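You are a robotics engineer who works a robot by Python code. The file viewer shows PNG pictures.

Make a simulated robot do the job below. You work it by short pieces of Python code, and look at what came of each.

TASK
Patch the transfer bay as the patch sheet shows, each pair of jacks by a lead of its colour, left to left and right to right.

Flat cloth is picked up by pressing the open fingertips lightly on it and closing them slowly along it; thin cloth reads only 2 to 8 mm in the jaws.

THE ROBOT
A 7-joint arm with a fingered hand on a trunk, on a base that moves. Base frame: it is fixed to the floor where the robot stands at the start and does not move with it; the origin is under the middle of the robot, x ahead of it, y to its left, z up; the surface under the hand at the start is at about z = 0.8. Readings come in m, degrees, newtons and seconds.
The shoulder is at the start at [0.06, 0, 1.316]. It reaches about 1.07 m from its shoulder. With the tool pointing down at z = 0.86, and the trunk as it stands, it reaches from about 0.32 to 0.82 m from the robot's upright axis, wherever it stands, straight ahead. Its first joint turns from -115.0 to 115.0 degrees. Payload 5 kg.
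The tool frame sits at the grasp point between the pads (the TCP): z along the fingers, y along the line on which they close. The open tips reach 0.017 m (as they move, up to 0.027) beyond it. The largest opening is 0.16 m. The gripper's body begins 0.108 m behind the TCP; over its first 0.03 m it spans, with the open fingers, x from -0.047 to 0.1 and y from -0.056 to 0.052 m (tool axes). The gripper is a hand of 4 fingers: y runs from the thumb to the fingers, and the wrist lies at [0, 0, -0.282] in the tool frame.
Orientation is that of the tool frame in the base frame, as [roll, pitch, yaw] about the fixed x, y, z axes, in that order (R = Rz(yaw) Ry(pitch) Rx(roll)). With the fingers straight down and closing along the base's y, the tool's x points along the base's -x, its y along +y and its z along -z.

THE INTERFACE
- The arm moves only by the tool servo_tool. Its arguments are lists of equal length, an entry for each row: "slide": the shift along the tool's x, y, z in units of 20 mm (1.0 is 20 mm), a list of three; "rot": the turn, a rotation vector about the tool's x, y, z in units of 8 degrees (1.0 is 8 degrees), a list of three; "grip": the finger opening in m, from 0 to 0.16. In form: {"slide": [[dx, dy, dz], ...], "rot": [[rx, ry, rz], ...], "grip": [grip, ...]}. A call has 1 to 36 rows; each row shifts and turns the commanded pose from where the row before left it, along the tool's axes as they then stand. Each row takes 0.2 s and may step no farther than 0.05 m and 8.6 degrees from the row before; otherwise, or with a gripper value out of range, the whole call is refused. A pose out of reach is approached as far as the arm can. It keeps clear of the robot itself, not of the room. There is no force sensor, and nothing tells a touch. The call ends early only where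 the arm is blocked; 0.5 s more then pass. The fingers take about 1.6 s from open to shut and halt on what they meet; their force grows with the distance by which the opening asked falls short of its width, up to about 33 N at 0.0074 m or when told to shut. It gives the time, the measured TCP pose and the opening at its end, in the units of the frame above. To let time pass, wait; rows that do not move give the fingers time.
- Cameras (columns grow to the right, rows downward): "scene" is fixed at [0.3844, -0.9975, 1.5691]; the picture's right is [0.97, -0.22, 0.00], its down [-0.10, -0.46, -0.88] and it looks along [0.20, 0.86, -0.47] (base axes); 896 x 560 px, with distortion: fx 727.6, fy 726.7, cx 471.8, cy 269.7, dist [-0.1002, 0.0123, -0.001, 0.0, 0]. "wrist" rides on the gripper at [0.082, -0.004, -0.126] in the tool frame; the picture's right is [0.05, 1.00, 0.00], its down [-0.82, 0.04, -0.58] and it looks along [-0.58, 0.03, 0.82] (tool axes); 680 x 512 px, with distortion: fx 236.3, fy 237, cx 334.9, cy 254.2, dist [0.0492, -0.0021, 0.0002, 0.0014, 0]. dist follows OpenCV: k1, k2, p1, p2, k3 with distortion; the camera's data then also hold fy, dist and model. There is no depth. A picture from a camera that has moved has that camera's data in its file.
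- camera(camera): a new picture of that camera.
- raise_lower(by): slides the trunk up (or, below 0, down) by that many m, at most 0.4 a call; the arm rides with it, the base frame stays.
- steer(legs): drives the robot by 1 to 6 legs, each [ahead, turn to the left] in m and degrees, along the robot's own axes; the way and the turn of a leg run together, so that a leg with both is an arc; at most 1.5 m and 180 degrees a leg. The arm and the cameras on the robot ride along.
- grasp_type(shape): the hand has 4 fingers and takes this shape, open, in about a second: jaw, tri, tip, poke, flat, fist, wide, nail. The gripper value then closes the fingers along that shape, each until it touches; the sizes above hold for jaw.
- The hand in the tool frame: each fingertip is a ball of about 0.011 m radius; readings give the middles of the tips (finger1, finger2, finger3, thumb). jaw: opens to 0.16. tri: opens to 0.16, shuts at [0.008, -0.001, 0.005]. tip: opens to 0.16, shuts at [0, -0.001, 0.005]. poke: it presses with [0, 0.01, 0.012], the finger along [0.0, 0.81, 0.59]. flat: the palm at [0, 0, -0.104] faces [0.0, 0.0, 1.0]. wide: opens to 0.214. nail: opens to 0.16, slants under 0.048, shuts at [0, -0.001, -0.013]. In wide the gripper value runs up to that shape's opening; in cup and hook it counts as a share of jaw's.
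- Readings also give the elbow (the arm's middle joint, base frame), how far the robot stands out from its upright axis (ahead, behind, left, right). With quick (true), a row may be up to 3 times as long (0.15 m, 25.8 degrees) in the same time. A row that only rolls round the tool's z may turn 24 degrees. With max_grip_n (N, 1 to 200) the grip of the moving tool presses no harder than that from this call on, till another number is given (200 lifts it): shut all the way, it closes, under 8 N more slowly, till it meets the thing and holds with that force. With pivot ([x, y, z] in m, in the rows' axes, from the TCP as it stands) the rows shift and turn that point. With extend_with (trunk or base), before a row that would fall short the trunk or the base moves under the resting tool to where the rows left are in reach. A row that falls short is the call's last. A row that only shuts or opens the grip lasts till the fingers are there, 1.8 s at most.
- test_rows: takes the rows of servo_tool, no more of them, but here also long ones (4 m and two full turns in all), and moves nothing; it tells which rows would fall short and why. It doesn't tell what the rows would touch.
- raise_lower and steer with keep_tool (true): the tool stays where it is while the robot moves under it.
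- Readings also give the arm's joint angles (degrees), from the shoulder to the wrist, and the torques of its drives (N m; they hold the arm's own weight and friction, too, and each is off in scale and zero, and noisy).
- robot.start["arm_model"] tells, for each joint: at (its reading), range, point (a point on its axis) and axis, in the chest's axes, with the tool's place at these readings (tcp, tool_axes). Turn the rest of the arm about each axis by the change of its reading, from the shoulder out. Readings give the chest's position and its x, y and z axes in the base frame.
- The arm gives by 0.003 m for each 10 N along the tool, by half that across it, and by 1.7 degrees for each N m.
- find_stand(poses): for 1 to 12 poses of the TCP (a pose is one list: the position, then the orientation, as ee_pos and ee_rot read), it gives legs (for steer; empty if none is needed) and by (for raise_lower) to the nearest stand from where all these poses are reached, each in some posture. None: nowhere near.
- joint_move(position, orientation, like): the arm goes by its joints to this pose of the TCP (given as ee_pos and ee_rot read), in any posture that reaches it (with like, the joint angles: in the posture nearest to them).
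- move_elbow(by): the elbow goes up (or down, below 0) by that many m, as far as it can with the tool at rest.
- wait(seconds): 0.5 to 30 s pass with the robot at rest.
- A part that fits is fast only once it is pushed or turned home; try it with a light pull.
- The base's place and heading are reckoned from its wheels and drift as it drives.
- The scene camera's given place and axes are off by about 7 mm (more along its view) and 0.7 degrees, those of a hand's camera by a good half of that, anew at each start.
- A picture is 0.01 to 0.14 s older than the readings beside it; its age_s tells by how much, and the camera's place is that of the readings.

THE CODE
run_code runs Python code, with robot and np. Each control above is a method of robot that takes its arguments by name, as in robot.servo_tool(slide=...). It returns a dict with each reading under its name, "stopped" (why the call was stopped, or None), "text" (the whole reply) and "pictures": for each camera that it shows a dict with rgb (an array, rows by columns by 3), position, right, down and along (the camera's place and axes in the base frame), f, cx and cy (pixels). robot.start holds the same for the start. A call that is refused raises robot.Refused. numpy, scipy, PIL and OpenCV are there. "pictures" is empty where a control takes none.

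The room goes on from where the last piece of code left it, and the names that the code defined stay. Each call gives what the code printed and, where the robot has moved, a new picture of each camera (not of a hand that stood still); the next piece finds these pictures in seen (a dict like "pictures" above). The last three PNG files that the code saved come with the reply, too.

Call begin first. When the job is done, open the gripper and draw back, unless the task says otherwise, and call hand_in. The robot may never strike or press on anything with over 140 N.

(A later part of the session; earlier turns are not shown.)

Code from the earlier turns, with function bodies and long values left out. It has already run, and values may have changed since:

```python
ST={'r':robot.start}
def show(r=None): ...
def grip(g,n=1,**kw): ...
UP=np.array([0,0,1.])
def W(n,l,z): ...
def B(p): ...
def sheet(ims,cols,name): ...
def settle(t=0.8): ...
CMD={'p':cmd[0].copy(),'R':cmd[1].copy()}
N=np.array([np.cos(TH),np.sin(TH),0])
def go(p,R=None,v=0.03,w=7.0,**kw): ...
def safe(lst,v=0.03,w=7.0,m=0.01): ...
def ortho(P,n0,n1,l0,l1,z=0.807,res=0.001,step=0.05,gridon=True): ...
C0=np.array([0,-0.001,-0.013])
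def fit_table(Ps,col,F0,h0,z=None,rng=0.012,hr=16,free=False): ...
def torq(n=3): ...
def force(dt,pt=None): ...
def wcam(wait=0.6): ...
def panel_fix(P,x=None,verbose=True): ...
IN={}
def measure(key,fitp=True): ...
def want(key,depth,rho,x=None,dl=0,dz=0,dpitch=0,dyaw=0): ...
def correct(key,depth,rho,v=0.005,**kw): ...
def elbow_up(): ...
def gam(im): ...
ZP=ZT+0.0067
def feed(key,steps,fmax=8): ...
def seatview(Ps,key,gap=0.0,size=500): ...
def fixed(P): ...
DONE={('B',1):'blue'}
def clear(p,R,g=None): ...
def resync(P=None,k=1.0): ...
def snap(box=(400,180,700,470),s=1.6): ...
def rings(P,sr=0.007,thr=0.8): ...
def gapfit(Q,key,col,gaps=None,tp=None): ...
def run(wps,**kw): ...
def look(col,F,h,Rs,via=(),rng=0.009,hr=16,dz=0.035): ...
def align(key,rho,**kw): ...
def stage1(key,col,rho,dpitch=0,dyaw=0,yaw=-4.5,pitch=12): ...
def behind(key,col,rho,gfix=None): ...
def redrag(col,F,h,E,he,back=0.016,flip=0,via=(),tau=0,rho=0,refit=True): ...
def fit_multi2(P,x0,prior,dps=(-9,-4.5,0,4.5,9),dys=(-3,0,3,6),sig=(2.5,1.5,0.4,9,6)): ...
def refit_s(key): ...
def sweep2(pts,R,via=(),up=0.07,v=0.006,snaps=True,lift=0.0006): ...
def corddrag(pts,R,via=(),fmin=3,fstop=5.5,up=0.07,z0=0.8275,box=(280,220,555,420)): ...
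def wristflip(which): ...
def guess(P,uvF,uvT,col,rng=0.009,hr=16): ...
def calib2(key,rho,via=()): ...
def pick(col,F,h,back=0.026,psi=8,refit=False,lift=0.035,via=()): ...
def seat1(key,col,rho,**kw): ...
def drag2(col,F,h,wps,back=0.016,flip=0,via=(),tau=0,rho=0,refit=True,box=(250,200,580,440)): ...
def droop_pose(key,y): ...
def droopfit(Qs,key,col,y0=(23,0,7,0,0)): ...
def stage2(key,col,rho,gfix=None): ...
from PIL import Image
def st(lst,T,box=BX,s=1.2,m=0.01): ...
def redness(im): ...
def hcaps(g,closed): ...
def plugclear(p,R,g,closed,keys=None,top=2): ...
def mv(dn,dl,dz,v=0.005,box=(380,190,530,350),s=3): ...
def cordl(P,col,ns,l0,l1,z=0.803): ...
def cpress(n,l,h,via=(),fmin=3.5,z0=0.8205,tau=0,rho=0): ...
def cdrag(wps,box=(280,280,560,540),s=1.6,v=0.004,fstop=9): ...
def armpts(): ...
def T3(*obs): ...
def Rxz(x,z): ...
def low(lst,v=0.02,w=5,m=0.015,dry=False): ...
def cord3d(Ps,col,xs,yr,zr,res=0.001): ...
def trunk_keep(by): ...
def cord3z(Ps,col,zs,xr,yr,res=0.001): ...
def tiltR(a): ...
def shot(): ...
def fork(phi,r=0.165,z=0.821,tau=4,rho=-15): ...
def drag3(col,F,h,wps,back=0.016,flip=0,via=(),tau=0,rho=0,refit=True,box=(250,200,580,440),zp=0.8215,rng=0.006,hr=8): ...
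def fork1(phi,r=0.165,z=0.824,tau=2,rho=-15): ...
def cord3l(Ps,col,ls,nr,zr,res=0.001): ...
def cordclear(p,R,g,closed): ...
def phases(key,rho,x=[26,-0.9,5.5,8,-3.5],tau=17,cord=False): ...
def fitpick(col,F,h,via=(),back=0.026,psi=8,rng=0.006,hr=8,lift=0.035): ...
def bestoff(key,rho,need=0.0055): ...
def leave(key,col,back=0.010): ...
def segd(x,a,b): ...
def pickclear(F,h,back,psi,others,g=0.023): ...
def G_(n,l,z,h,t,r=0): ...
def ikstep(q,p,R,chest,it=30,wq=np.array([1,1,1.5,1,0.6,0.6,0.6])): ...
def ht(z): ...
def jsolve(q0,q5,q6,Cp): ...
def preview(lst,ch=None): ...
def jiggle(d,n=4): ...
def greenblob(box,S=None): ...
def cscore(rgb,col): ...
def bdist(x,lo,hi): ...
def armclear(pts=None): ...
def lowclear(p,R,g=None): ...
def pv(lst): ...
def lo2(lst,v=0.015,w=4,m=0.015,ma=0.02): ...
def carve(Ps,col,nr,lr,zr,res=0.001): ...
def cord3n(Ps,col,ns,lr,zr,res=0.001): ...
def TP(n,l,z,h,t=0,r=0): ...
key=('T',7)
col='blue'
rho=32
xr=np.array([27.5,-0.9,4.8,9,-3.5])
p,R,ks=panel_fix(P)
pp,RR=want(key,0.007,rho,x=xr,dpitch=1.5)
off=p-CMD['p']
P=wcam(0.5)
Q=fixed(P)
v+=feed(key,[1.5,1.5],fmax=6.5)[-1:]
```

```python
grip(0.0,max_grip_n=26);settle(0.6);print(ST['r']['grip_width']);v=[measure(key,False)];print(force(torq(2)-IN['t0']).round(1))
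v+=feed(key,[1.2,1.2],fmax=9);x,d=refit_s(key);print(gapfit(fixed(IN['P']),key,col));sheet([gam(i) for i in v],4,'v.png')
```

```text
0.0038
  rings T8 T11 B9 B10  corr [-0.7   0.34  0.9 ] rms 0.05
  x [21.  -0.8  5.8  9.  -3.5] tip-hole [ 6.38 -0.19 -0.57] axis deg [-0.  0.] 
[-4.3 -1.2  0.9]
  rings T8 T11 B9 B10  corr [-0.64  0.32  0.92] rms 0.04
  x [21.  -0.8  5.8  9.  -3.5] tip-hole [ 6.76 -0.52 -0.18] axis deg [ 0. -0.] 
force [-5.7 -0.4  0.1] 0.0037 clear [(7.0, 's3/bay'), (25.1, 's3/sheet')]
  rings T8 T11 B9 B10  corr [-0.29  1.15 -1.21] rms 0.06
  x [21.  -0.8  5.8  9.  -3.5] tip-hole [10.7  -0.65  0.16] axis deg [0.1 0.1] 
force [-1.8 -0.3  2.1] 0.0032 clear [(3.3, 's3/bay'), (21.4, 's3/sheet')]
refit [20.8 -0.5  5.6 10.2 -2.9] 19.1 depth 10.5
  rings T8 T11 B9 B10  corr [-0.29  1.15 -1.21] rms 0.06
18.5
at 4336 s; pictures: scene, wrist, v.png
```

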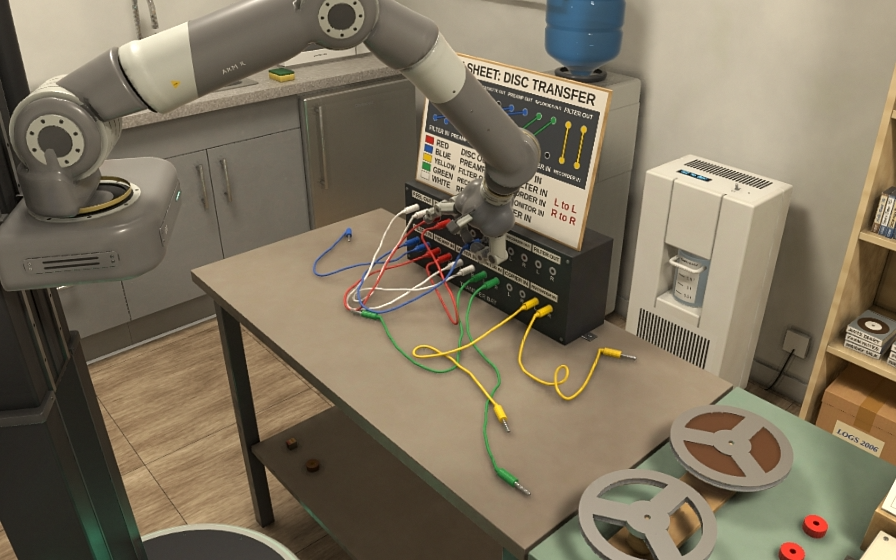

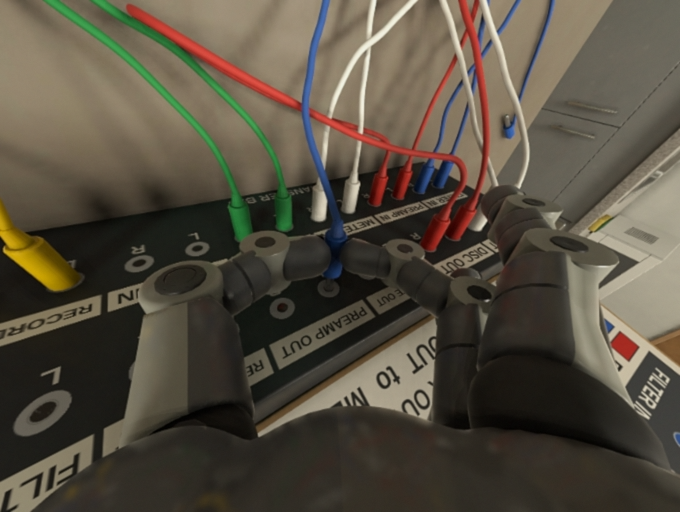

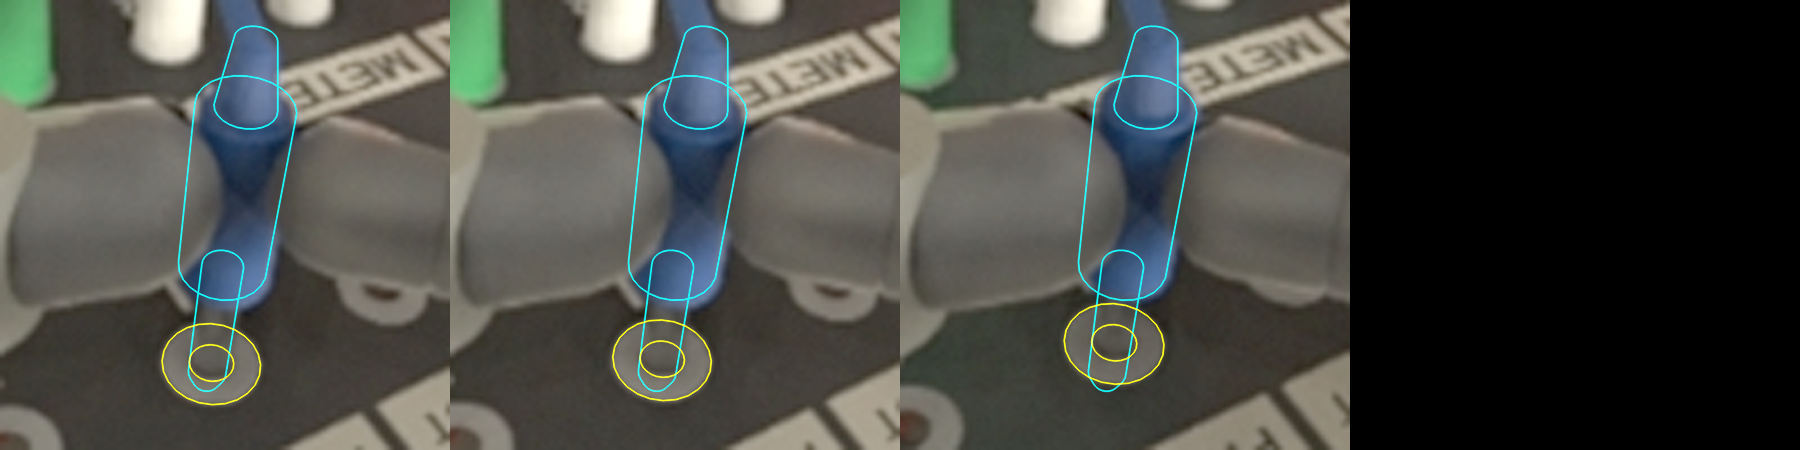

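```python
go(CMD['p']-N*0.0006);grip(0.013,max_grip_n=200);P=wcam();g=gapfit(fixed(P),key,col);print(g)
assert g<=21
ok,v=stage2(key,col,rho,gfix=min(g,19)); print(ok, DONE.get(key)); sheet(v,4,'v.png')
```

```text
rings T8 B9 B10  corr [-0.68 -0.26 -0.11] rms 0.04
18.0
  rings T8 T11 B9 B10  corr [-1.09  0.8  -0.69] rms 0.06
  rings T6 T8 T11 B9  corr [ 0.18  0.66 -0.61] rms 0.05
gap 18.0 off [ 0.5695  0.8238 -0.9596]
  rings T8 T11 B9 B10  corr [0.01 0.83 0.58] rms 0.09
pinch [-58.7  -0.8   0.5] 0.0
  pinch [-55.9  -0.9   0.6] f [-0.5  0.3 -0.4] w 0.0 clr [(21, 's3/bay')] 4
  pinch [-53.9  -0.6   0.7] f [-4.  -0.2  0.2] w 0.0 clr [(19, 's3/bay')] 4
  pinch [-53.   -1.2   0.1] f [-8.3  0.9  1.4] w 0.0 clr [(18, 's3/bay')] 4
  pinch [-51.5  -1.1   0.3] f [-12.5   1.1   1.1] w 0.0 clr [(16, 's3/bay')] 4
  pinch [-50.9  -1.2   0.3] f [-15.7   1.8   0.2] w 0.0 clr [(16, 's3/bay')] 4
  pinch [-45.8  -1.    0.7] f [-10.3   0.8   0.5] w 0.0 clr [(10, 's3/bay')] 4
  pinch [-41.4  -0.9   0.9] f [-7.8  0.5 -1.4] w 0.0 clr [(6, 's3/bay')] 4
  pinch [-41.1  -1.1   0.9] f [-13.3   1.3  -0. ] w 0.0 clr [(6, 's3/bay')] 4
  pinch [-40.8  -1.1   0.6] f [-19.2   1.6  -0.2] w 0.0 clr [(5, 's3/bay')] 4
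  rings T5 T6 T8 T12 B9 B10  corr [ 0.24  1.21 -0.6 ] rms 0.04
gap wrist 0.0 scene 1.0
True blue
at 4369 s; pictures: scene, wrist, v.png
```

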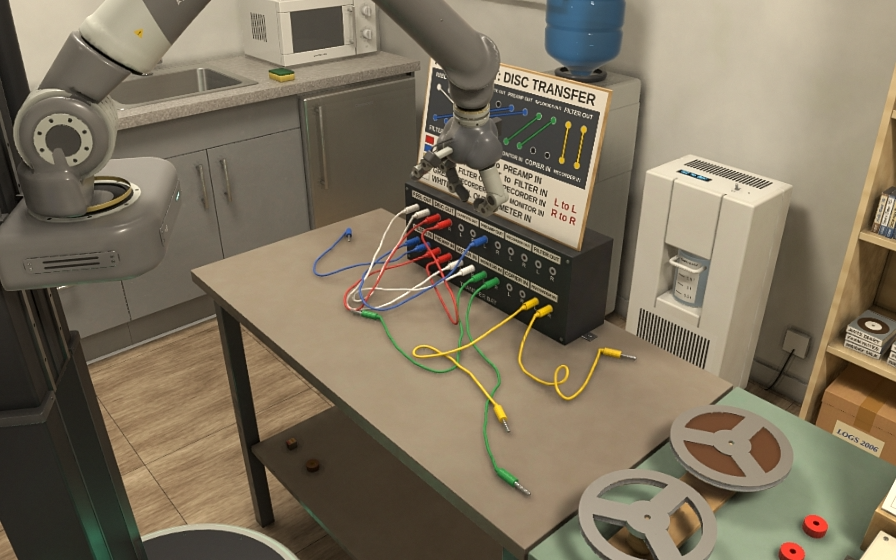

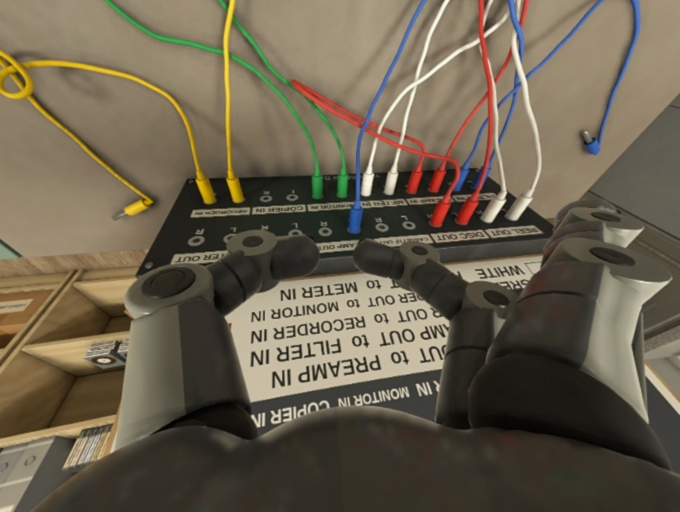

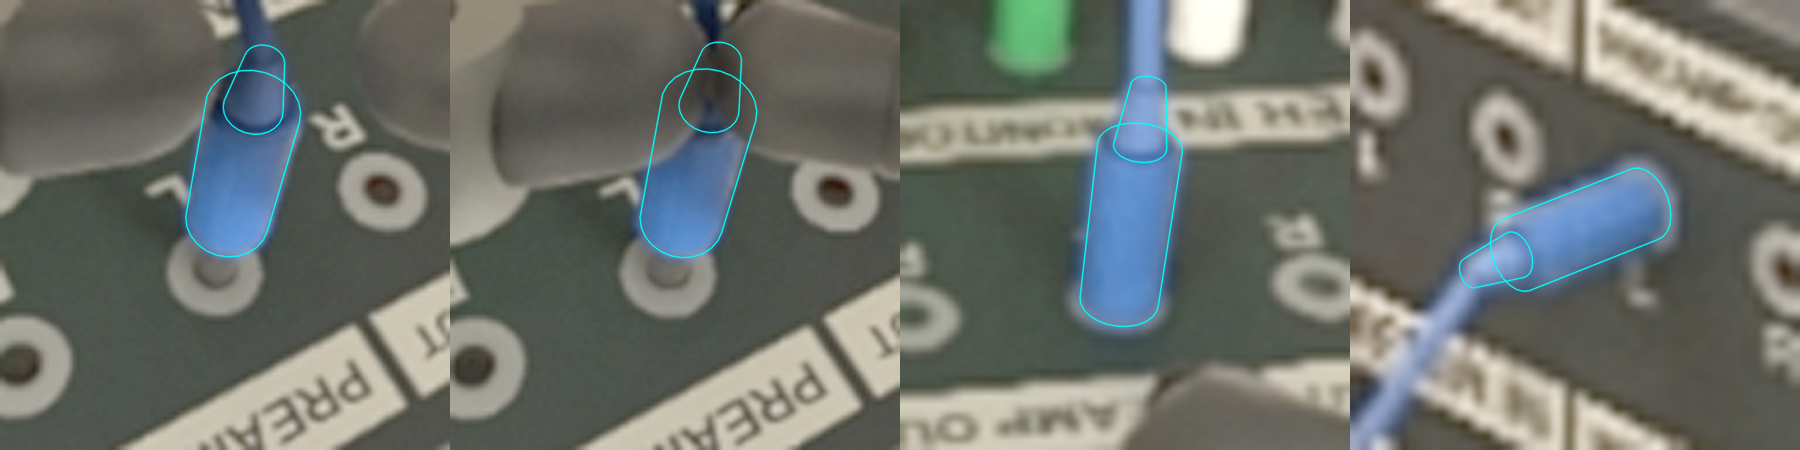

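```python
SKIP=set()
lst=[G_(0.56,-0.05,1.10,-10,3,0),G_(0.58,0.22,1.05,-70,0),G_(0.68,0.33,0.96,-120,0)];preview(lst);safe(lst,v=0.03,w=8);elbow_up();P=wcam(0.6);resync(P)
Fb,hb,c,a=fit_table([P],'blue',W(0.703,0.325,ZP),-127,rng=0.012,hr=16);print(B(Fb),hb,c);show()
Image.fromarray(ortho(P,0.45,0.85,0.05,0.45,res=0.0006)).save('z.png')
assert c<-0.9
Fb,hb=drag3('blue',Fb,hb,[(0.698,0.325,-98),(0.675,0.305,-62),(0.652,0.288,-30)],back=0.014,box=(270,190,440,314),rng=0.003,zp=0.8225)
```

```text
[-25.  25.   4. 112. -15.  46. -91.] elbow [ 0.25 -0.05  1.63] wrist [ 0.55 -0.05  1.37]
   [-52.  40.   5.  95. -18.  53.  -6.] elbow [0.31 0.08 1.57] wrist [0.58 0.22 1.32]
   [-59.  68.   1.  55. -20.  67.  42.] elbow [0.38 0.15 1.41] wrist [0.68 0.33 1.23]
every row is in reach
[0.6991 0.3228 0.8072] -122.28293023880164 -1.474340642911461
t 4375.8 p [0.4302, 0.6259, 0.9477] [-179.8, 0.0, 89.5] g 0.019 q [-62.8, 68.9, -7.8, 53.3, -10.1, 68.6, 37.1]
look [0.7005 0.3236 0.8072] -122.5 -1.28
press [-0.4  0.1  1.5] 0.8236 0.0038
press [-0.4 -0.1  1.7] 0.8239 0.0037
press [-0.1  0.9  3.7] 0.8229 0.0051
after [0.6633 0.2747 0.8072] -45.9 -1.24
at 4409 s; pictures: scene, wrist, z.png, o.png, v.png
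```

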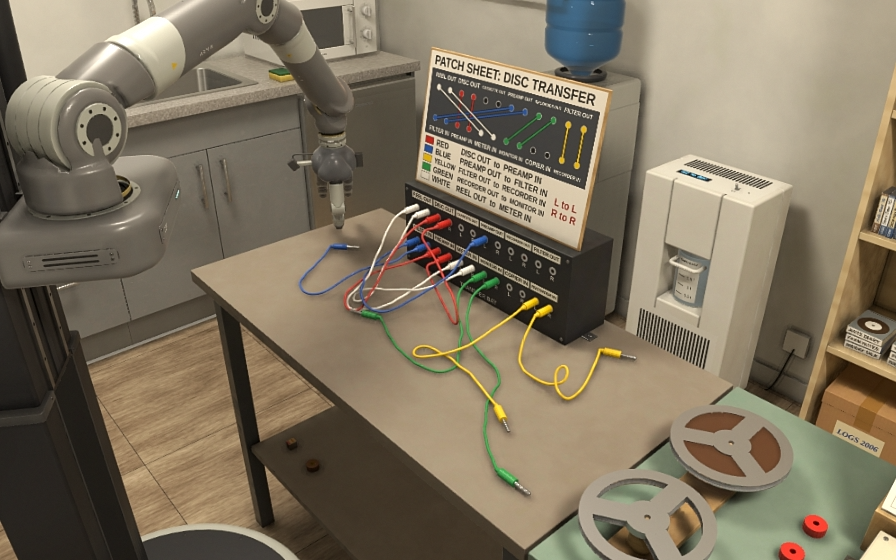

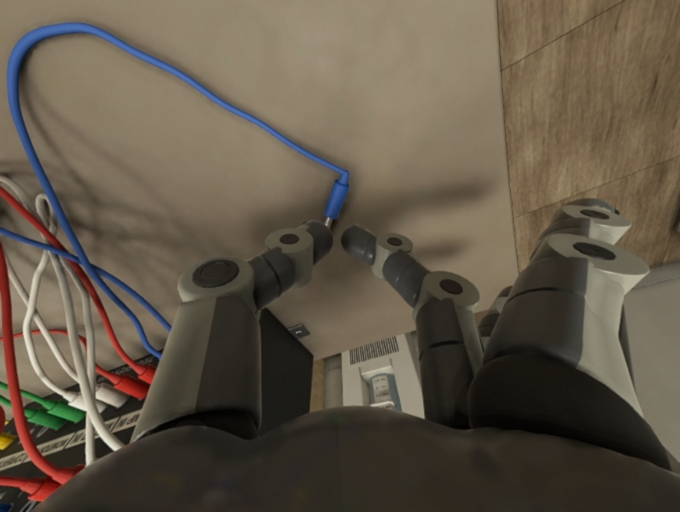

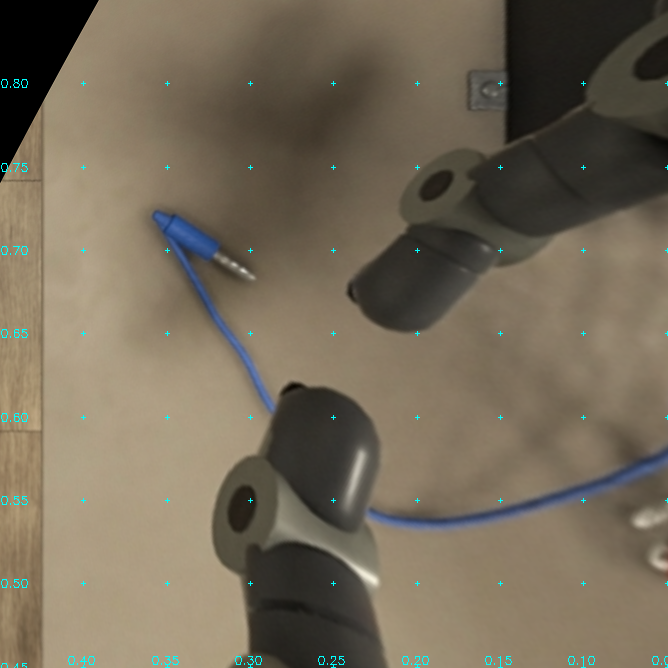

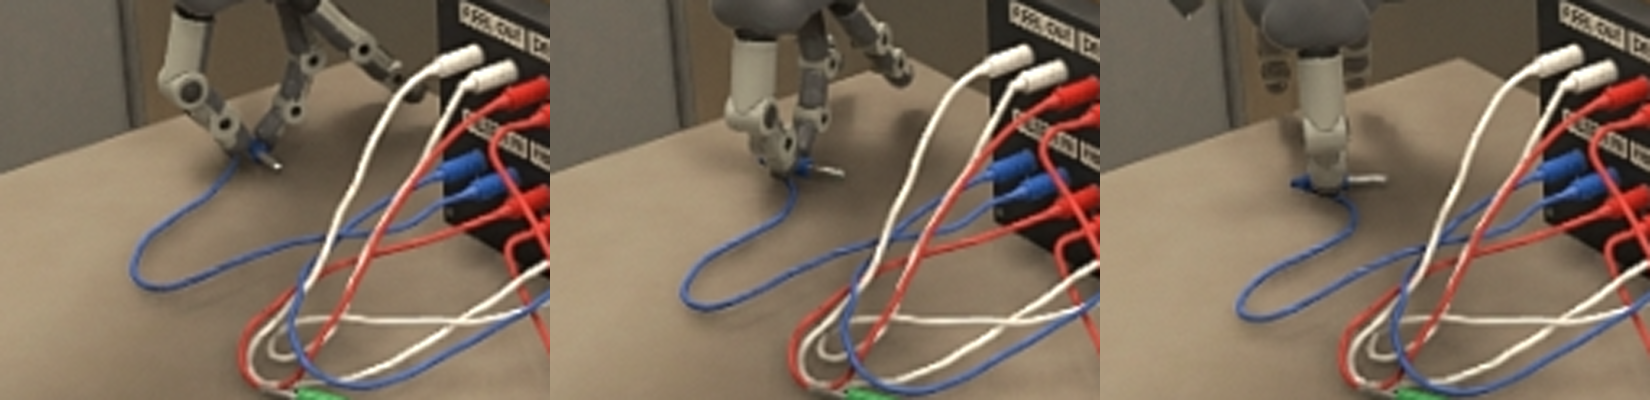

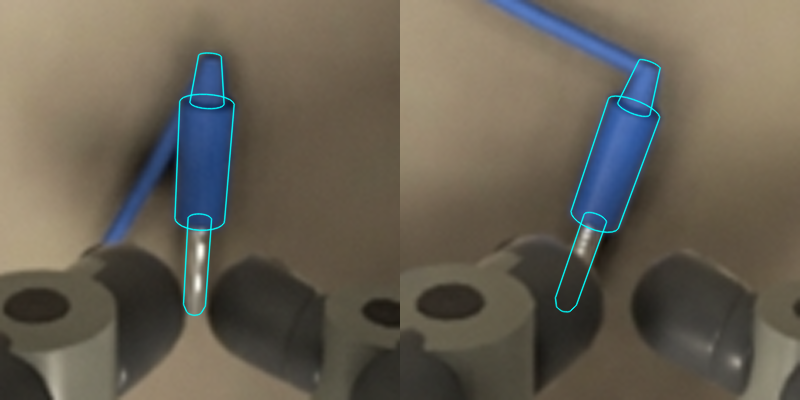

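```python
key=('T',8);col='blue';rho=32;SKIP={key}
go(CMD['p']+UP*0.04)
v=fitpick('blue',Fb,hb,back=0.028,psi=8,rng=0.003); sheet(v,3,'v.png')
car=[G_(0.60,0.28,0.93,-30,8,0),G_(0.49,0.20,1.13,-25,10,0),G_(0.47,0.03,1.18,-35,12,0),G_(0.53,-0.13,1.16,-30,12,5),G_(0.60,-0.17,1.08,-8,10,20),G_(0.648,-0.162,0.985,5,8,31)];preview(car)
```

```text
fit [0.6626 0.2742 0.8072] -46.1 -1.1
fit [0.6626 0.2742 0.8072] -46.1 0 shift [0. 0. 0.] off [ 0.0808 -0.0141 -1.2098] [-61.7, 71.2, 0.3, 70.6, -26.4, 39.9, -17.2]
  z 0.8128 cmd 0.8145 f [-0.3  0.3  0.4]
  z 0.8128 cmd 0.8133 f [-0.1  0.4  0.6]
  z 0.8123 cmd 0.8121 f [-0.6 -0.2  2.6]
  z 0.8125 cmd 0.8109 f [-0.4 -0.1  5. ]
pinch-aim [ 0.4 -0.7 -1. ]
  cands [(57.8, 27.6, 10.3), (57.5, 27.6, 10.4), (57.3, 27.6, 10.3)]
width 0.0081 0.0057 x [27.65 -0.85  6.11 10.34 -4.68] {0: (6.0, -0.01), 1: (2.2, -0.09), 2: (20.0, 0.3), 3: (11.0, -0.13), 4: (3.0, -0.24), 5: (9.0, 0.07)}
   [-61.  56.   2.  87. -25.  40. -26.] elbow [0.34 0.15 1.48] wrist [0.57 0.3  1.2 ]
   [-60.  20.   2. 116. -26.  46. -34.] elbow [0.2  0.06 1.65] wrist [0.45 0.22 1.39]
   [-47.   5.  -3. 129. -26.  46. -43.] elbow [ 0.12 -0.01  1.68] wrist [0.42 0.06 1.44]
   [-26.  12.  -9. 122.  -4.  38. -86.] elbow [ 0.17 -0.04  1.67] wrist [ 0.47 -0.12  1.42]
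   [ -11.   34.   -7.  105.   25.   51. -147.] elbow [ 0.29 -0.12  1.6 ] wrist [ 0.54 -0.25  1.33]
   [  -7.   56.   -5.   83.   23.   69. -165.] elbow [ 0.37 -0.16  1.48] wrist [ 0.62 -0.3   1.21]
every row is in reach
at 4432 s; pictures: scene, wrist, v.png
```

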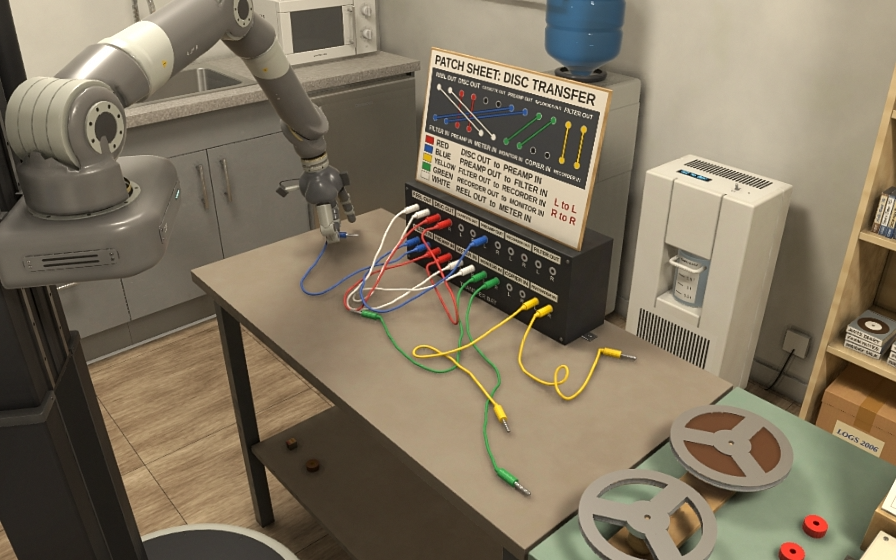

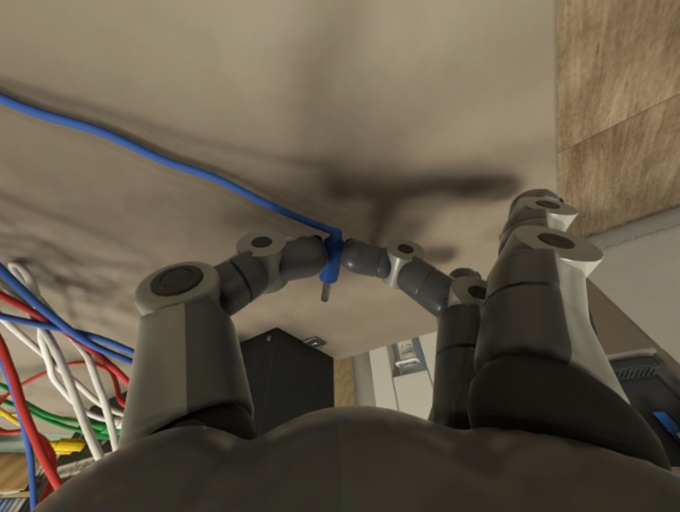

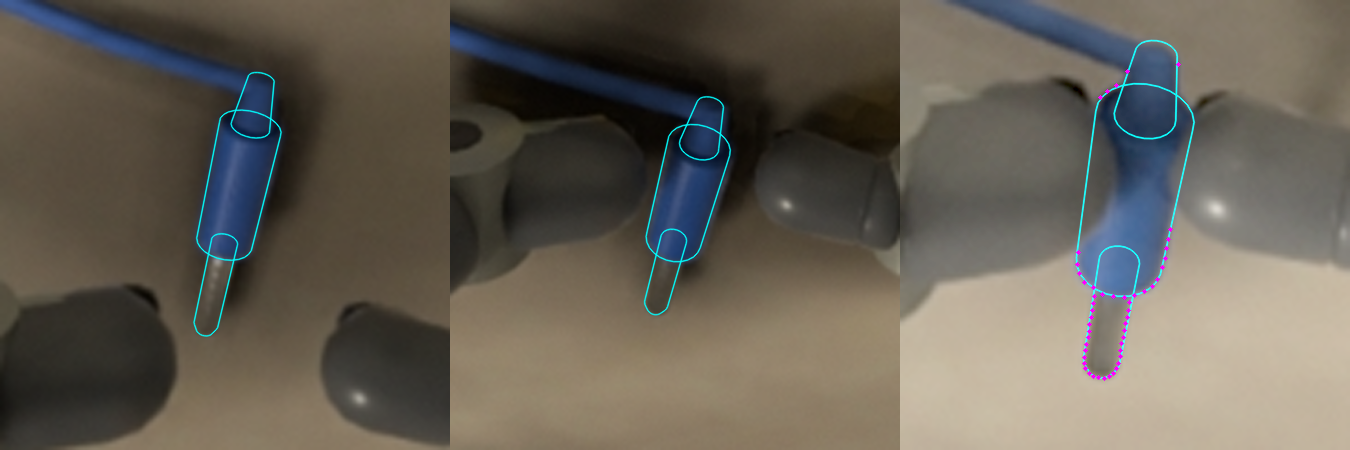

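```python
BX=(250,70,510,360);sc=1.9;ims=[]
st(car[:2],3.6,BX,sc,m=0.002);st(car[2:3],2.2,BX,sc);st(car[3:4],2.2,BX,sc);sheet(ims,3,'v.png');show()
```

```text
w 0.0057 [0.49 0.2  1.13]
w 0.0056 [0.47 0.03 1.18]
w 0.0049 [ 0.53 -0.13  1.16]
t 4440.9 p [0.5289, 0.152, 1.1473] [175.1, 12.0, 178.7] g 0.0049 q [-22.9, 12.2, -6.0, 122.0, -5.9, 38.4, -85.0]
at 4441 s; pictures: scene, wrist, v.png
```

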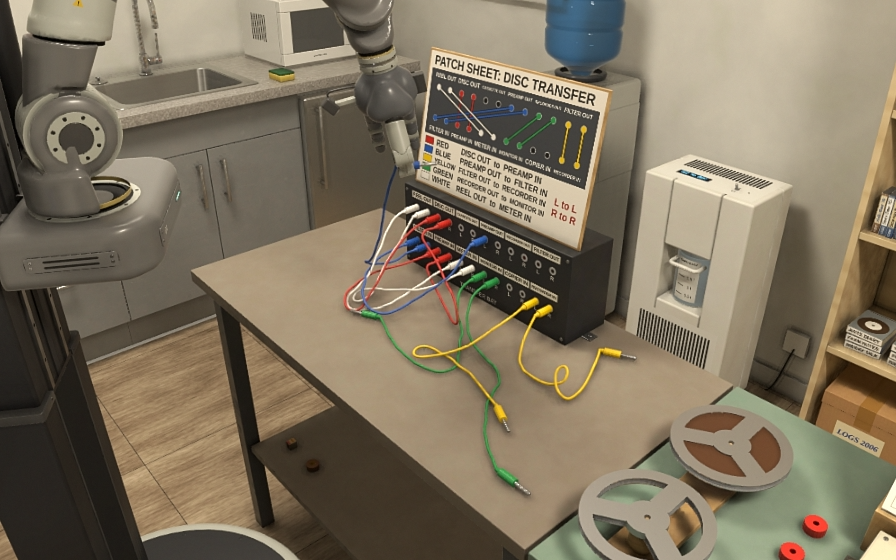

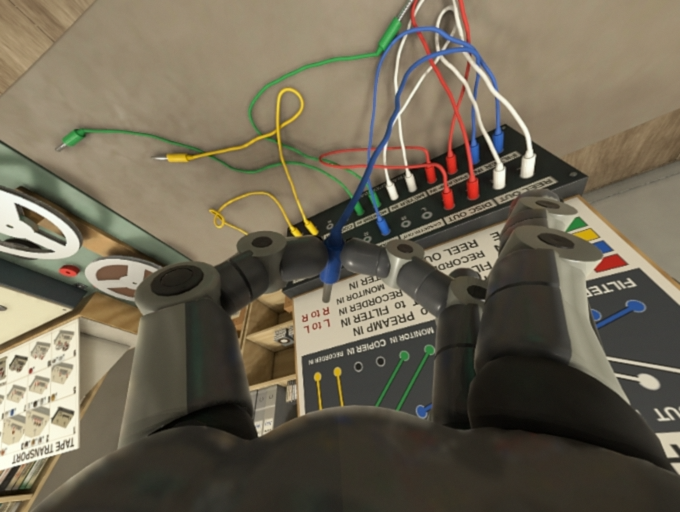

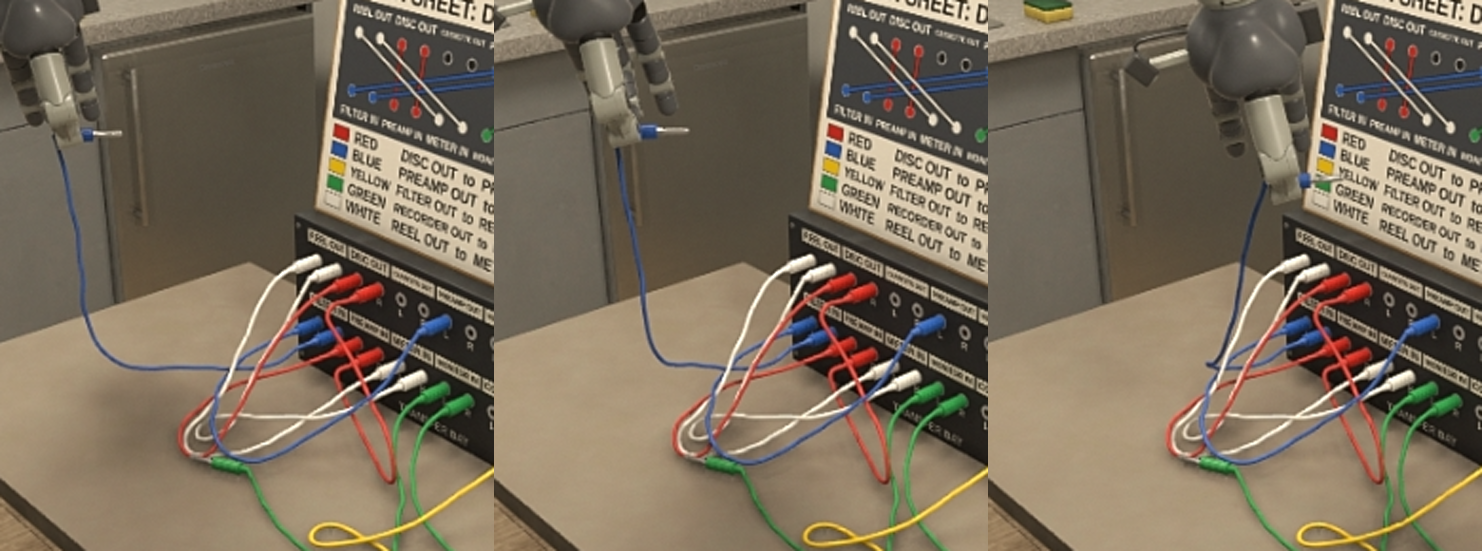

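```python
BX=(300,150,560,380);sc=2.2;ims=[]
st(car[4:5],2.2,BX,sc,m=0.004);st(car[5:],2.4,BX,sc,m=0.004)
v=calib2(key,rho);ims.append(snap(BX,sc));sheet(ims,3,'o.png'); sheet(v,4,'v.png'); print(IN['x'].round(2), IN['agree']);show()
```

```text
w 0.0047 [ 0.6  -0.17  1.08]
w 0.0052 [ 0.648 -0.162  0.985]
  cands [(49.2, 26.5, 8.7, -3.0), (49.2, 26.5, 8.7, -3.0), (49.1, 26.5, 8.7, -3.0), (49.1, 26.5, 8.7, -3.0), (49.1, 26.5, 8.7, -3.0), (49.0, 26.5, 8.7, -3.0)]
x [26.55 -0.99  6.03  8.68 -3.  ] {0: (8.0, 0.01), 1: (4.0, -0.16), 2: (16.4, 0.07), 3: (11.0, -0.35), 4: (3.0, -0.41), 5: (7.9, 0.1)}
  cands [(57.0, 26.5, 8.3, -3.0), (57.0, 26.9, 8.5, -3.2), (57.0, 26.9, 8.6, -3.2), (56.8, 26.9, 8.6, -3.2), (56.8, 26.6, 8.4, -3.0), (56.7, 26.7, 8.4, -3.1)]
x [26.51 -0.92  5.99  8.31 -3.  ] {0: (8.0, -0.27), 1: (4.0, -0.31), 2: (18.6, -0.0), 3: (11.0, -0.16), 4: (3.0, -0.01), 5: (9.0, 0.05)}
tip diff 0.4 w 0.0052
[26.53 -0.95  6.01  8.5  -3.  ] True
t 4454.4 p [0.664, 0.1766, 0.9583] [147.4, 11.3, -152.2] g 0.0052 q [9.0, 59.6, 16.4, 81.8, 10.8, 57.5, -155.2]
at 4454 s; pictures: scene, wrist, o.png, v.png
```

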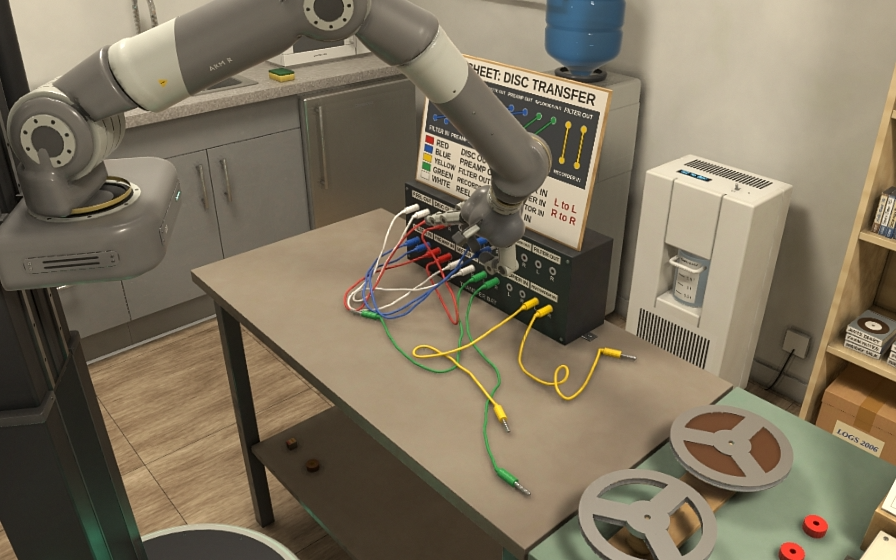

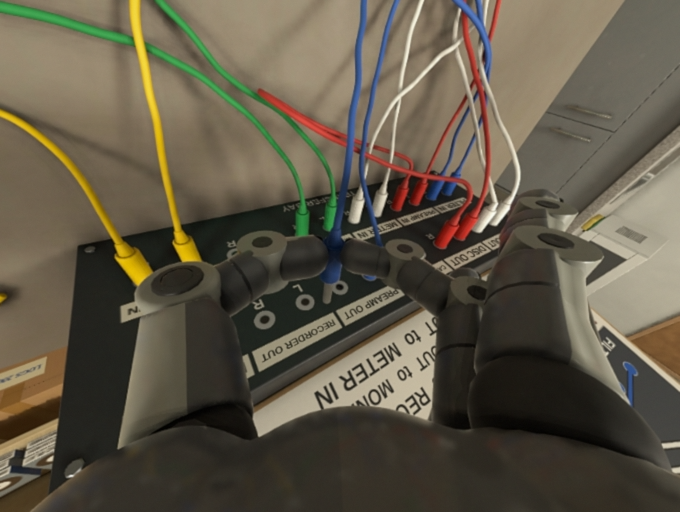

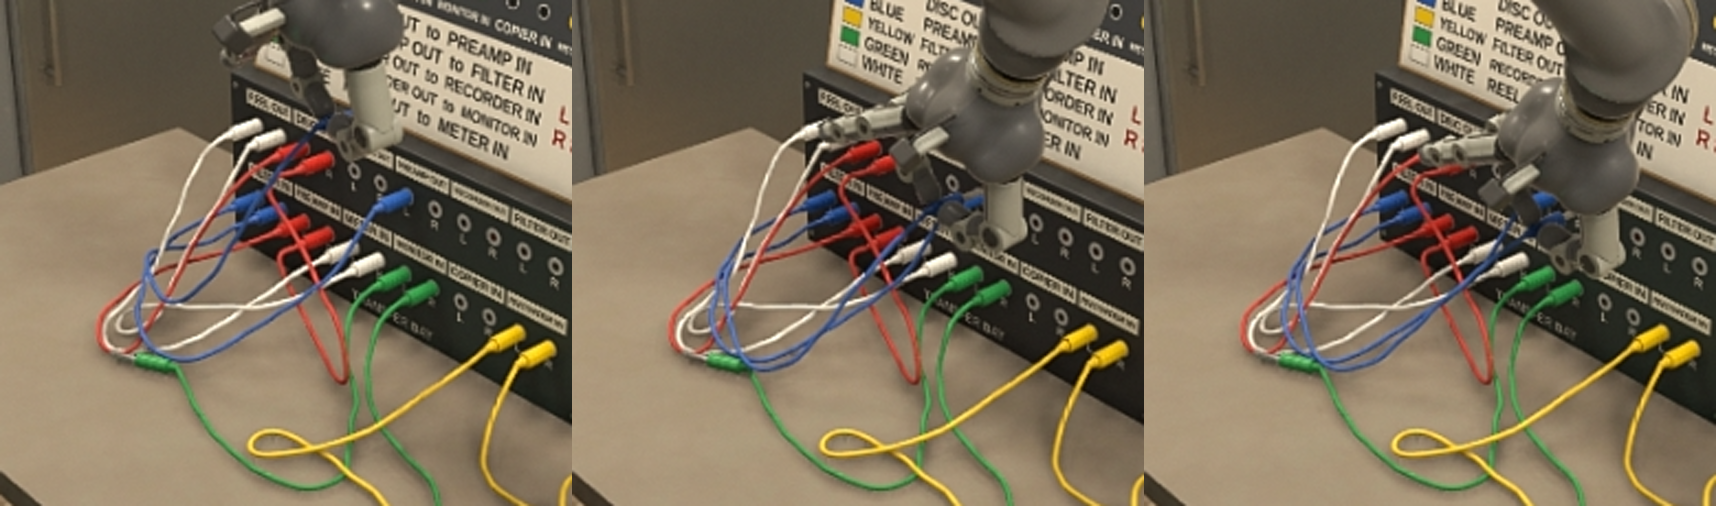

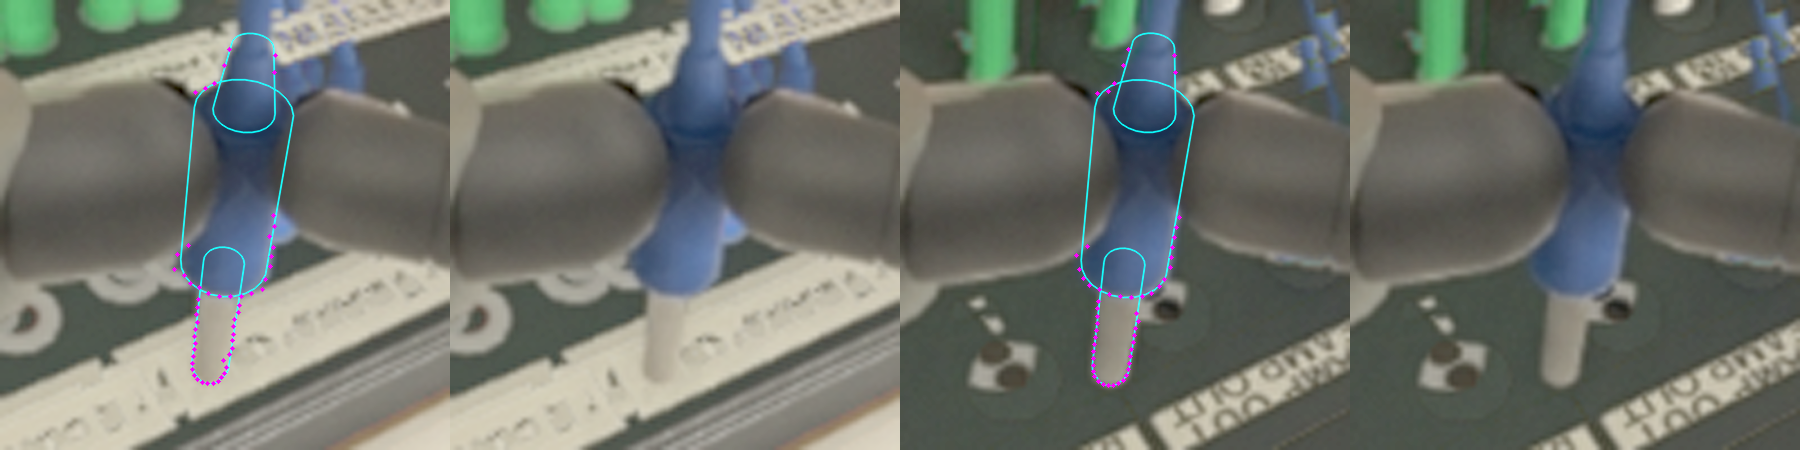

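```python
def seat2(key,col,rho,**kw):
    ok,v=stage1(key,col,rho,**kw);v=[v[0],v[-1]]
    if not ok: return False,v
    x,d=refit_s(key)
    if d<8.5 and clear(IN['p'],IN['R'])[0][0]>0.0062:
        x_=IN['x'].copy();x_[0]=x[0];IN['x']=x_;go(CMD['p']-N*0.001,v=0.002);grip(0.0,max_grip_n=24);measure(key,False)
        correct(key,IN['e'][0]*0.001,rho,v=0.0015);measure(key,False);IN['t0']=torq(3);e0=IN['e'][0]
        for i in range(4):
            im=feed(key,[1.3],fmax=8)
            if IN['e'][0]>10.2 or clear(IN['p'],IN['R'])[0][0]<0.0045: break
        v+=im;x,d=refit_s(key)
    IN['depth']=d
    if d<7.8: print('TOO SHALLOW');return False,[gam(i) for i in v]
    go(CMD['p']-N*0.0012);grip(0.013,max_grip_n=200);P=wcam();Q=fixed(P);IN['gap']=gapfit(Q,key,col);print('gapfit',IN['gap'])
    return True,[gam(i) for i in v]+seatview([Q],key,gap=0.020,size=450)
dp,dy=bestoff(key,rho)
ok,v=seat2(key,col,rho,dpitch=dp,dyaw=dy,yaw=-3.5,pitch=8); print(ok); sheet(v,4,'v.png')
```

```text
offsets (np.float64(0.0), np.float64(0.0), 12.5)
  rings T9 T12  corr [-0.57  1.36 -0.35] rms 0.01
  x [26.53 -0.95  6.01  8.5  -3.  ] tip-hole [-13.33   1.     0.68] axis deg [0.2 0.3] 
  rings T9 T12  corr [-0.43  0.1  -0.39] rms 0.02
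  x [26.53 -0.95  6.01  8.5  -3.  ] tip-hole [-2.33 -0.61  0.36] axis deg [-0.3 -0.4] 
  rings T9 T12  corr [-1.09  0.95 -0.55] rms 0.03
  x [26.53 -0.95  6.01  8.5  -3.  ] tip-hole [-2.86  0.64  0.53] axis deg [ 0.2 -0.1] 
  rings T9 T12  corr [-0.28  0.91 -0.23] rms 0.01
  x [26.53 -0.95  6.01  8.5  -3.  ] tip-hole [-3.45 -0.24 -0.64] axis deg [ 0.2 -0. ] 
  rings T9 T12  corr [-1.05  1.54 -0.36] rms 0.03
  x [26.53 -0.95  6.01  8.5  -3.  ] tip-hole [ 2.45 -0.74 -1.15] axis deg [ 0.2 -0.1] 
force [ 0.  -0.1 -0.5] 0.0038 clear [(16.3, 's3/bay'), (34.4, 's3/sheet')]
  rings T9 T12 B10  corr [-0.03  1.5  -0.01] rms 0.12
  x [26.53 -0.95  6.01  8.5  -3.  ] tip-hole [ 6.46 -0.33 -1.77] axis deg [0.2 0. ] 
force [-0.3 -0.6 -0.3] 0.0038 clear [(12.4, 's3/bay'), (30.5, 's3/sheet')]
  rings T9 T12 B10  corr [-0.7   1.41 -0.99] rms 0.05
  x [26.53 -0.95  6.01  8.5  -3.  ] tip-hole [ 8.97 -0.55 -1.88] axis deg [ 0.3 -0. ] 
force [-0.5  0.  -0.7] 0.0042 clear [(9.9, 's3/bay'), (28.0, 's3/sheet')]
  rings T9 T12 B10  corr [-1.02  0.55 -1.04] rms 0.03
  x [26.53 -0.95  6.01  8.5  -3.  ] tip-hole [10.18 -1.04 -1.62] axis deg [ 0.1 -0.1] 
force [-3.  -0.1  0.2] 0.004 clear [(8.5, 's3/bay'), (26.6, 's3/sheet')]
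  rings T9 T12 B10  corr [-0.06  0.93 -0.79] rms 0.03
  x [26.53 -0.95  6.01  8.5  -3.  ] tip-hole [11.51 -0.63 -1.52] axis deg [ 0.2 -0.1] 
force [-3.4  0.   0.3] 0.0038 clear [(7.2, 's3/bay'), (25.4, 's3/sheet')]
  rings T5 T9 T12 B10  corr [-0.28  1.35 -0.19] rms 0.05
  x [26.53 -0.95  6.01  8.5  -3.  ] tip-hole [13.21 -0.66 -1.68] axis deg [ 0.1 -0.1] 
force [-4.   0.3  0.4] 0.0038 clear [(5.5, 's3/bay'), (23.6, 's3/sheet')]
  rings T5 T9 T12 B10  corr [-0.28  1.35 -0.19] rms 0.05
gap 23.0
refit [20.3 -1.   5.9  5.4 -1.3] 20.6 depth 6.9
TOO SHALLOW
False
at 4480 s; pictures: scene, wrist, v.png
```

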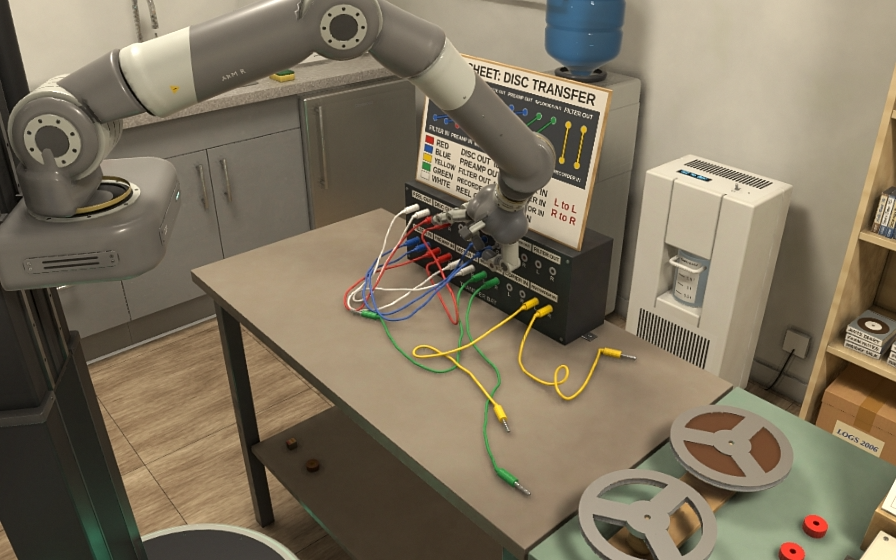

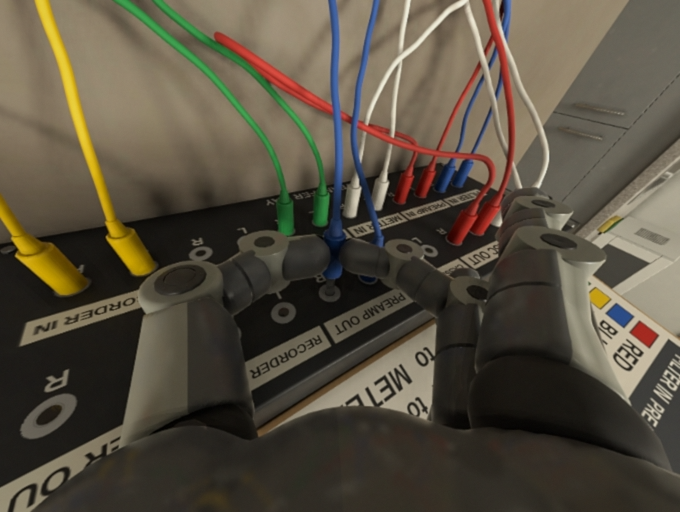

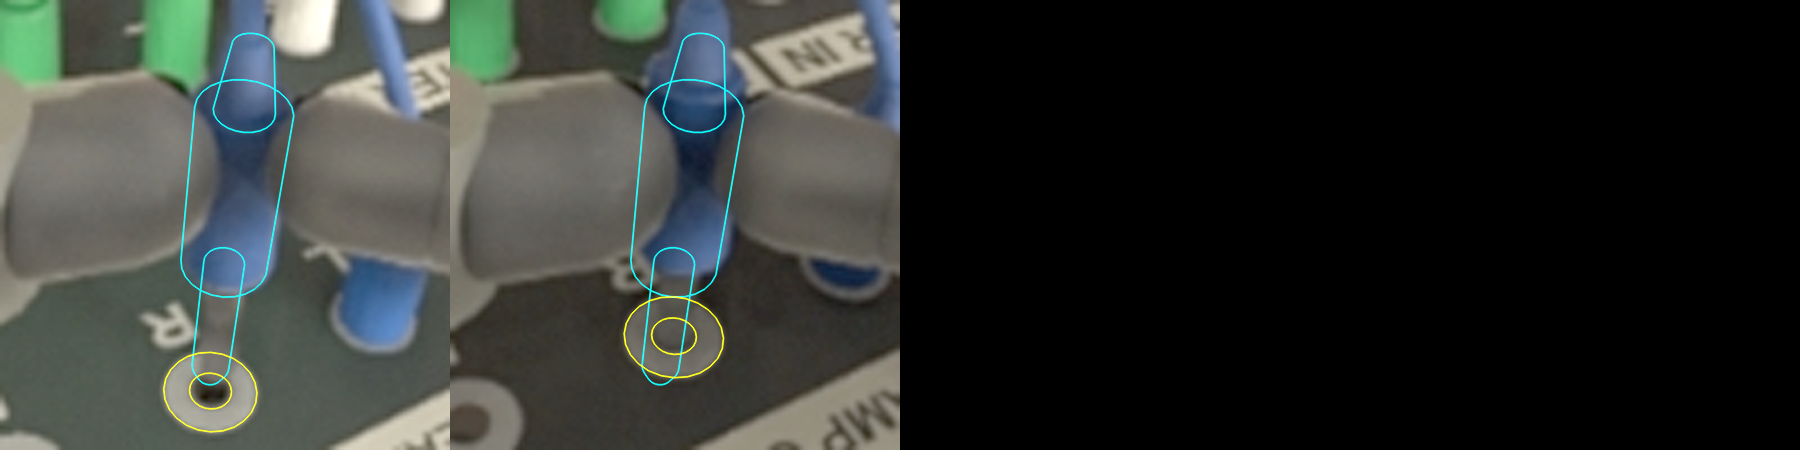

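```python
def regrip(key,col,rho,d0):
    xr=np.array([26.0,-0.8,5.8,9,-3.5])
    go(CMD['p']-N*0.001,v=0.002);grip(0.013,max_grip_n=200);P=wcam(0.5);p,R,ks=panel_fix(P);off=p-CMD['p']
    pp,RR=want(key,d0*0.001,rho,x=xr,dpitch=0.8);go(pp-off,RR,v=0.002,w=1);P=wcam(0.5);Q=fixed(P);g=gapfit(Q,key,col);print('gap',g);v=seatview([Q],key,gap=g*0.001,size=450)
    grip(0.0,max_grip_n=5);settle(0.5);grip(0.0,max_grip_n=25);IN['x']=xr.copy();measure(key,False)
    for i in range(2):
        if np.hypot(*IN['e'][1:])<0.45: break
        correct(key,IN['e'][0]*0.001,rho,v=0.0015);measure(key,False)
    v.append(gam(measure(key,False)));IN['t0']=torq(3)
    for i in range(5):
        im=feed(key,[1.4],fmax=9)
        if IN['e'][0]>10.6 or clear(IN['p'],IN['R'])[0][0]<0.0045: break
    x,d=refit_s(key);print(gapfit(fixed(IN['P']),key,col));return d,v+[gam(im[0])]
d,v=regrip(key,col,rho,6.5);sheet(v,3,'v.png')
```

```text
rings T9 T12 B10  corr [-0.38  1.28 -0.23] rms 0.09
  rings T9 T12 B10  corr [-0.31  1.63 -0.45] rms 0.03
gap 21.5
  rings T9 T12 B10  corr [-0.39  1.26 -0.46] rms 0.05
  x [26.  -0.8  5.8  9.  -3.5] tip-hole [ 6.   -0.31 -0.95] axis deg [-0.1  0.6] 
  rings T9 T12 B10  corr [-0.43  1.5  -0.33] rms 0.07
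  x [26.  -0.8  5.8  9.  -3.5] tip-hole [ 6.51 -0.08 -1.21] axis deg [ 0. -0.] 
  rings T9 T12 B10  corr [-0.58  0.85 -0.39] rms 0.06
  x [26.  -0.8  5.8  9.  -3.5] tip-hole [ 6.75 -0.18 -0.22] axis deg [-0.  -0.2] 
  rings T9 T12 B10  corr [-0.58  0.87 -0.41] rms 0.06
  x [26.  -0.8  5.8  9.  -3.5] tip-hole [ 6.74 -0.16 -0.24] axis deg [-0.  -0.2] 
  rings T9 T12 B10  corr [-0.19  1.12 -0.5 ] rms 0.04
  x [26.  -0.8  5.8  9.  -3.5] tip-hole [ 6.9  -0.02  0.55] axis deg [-0.  -0.3] 
force [-0.6  0.4 -0.6] 0.003 clear [(11.6, 's3/bay'), (29.7, 's3/sheet')]
  rings T9 T12 B10  corr [-0.75  1.05 -1.11] rms 0.02
  x [26.  -0.8  5.8  9.  -3.5] tip-hole [7.73 0.13 0.94] axis deg [-0.1 -0.3] 
force [-1.5  0.  -1.1] 0.0022 clear [(10.6, 's3/bay'), (28.8, 's3/sheet')]
  rings T9 T12 B10  corr [-0.93  0.58 -0.3 ] rms 0.03
  x [26.  -0.8  5.8  9.  -3.5] tip-hole [8.91 0.09 0.36] axis deg [-0.1 -0.4] 
force [-3.5  0.2 -0.3] 0.0019 clear [(9.4, 's3/bay'), (27.5, 's3/sheet')]
  rings T9 T12 B10  corr [-0.96  0.74 -0.21] rms 0.06
  x [26.  -0.8  5.8  9.  -3.5] tip-hole [11.35 -0.17  0.22] axis deg [-0.  -0.3] 
force [-1.8  0.4  0.3] 0.002 clear [(7.1, 's3/bay'), (25.2, 's3/sheet')]
refit [28.7 -0.4  5.1 12.1 -3.3] 16.8 depth 14.1
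  rings T9 T12 B10  corr [-0.96  0.74 -0.21] rms 0.06
16.0
at 4501 s; pictures: scene, wrist, v.png
```

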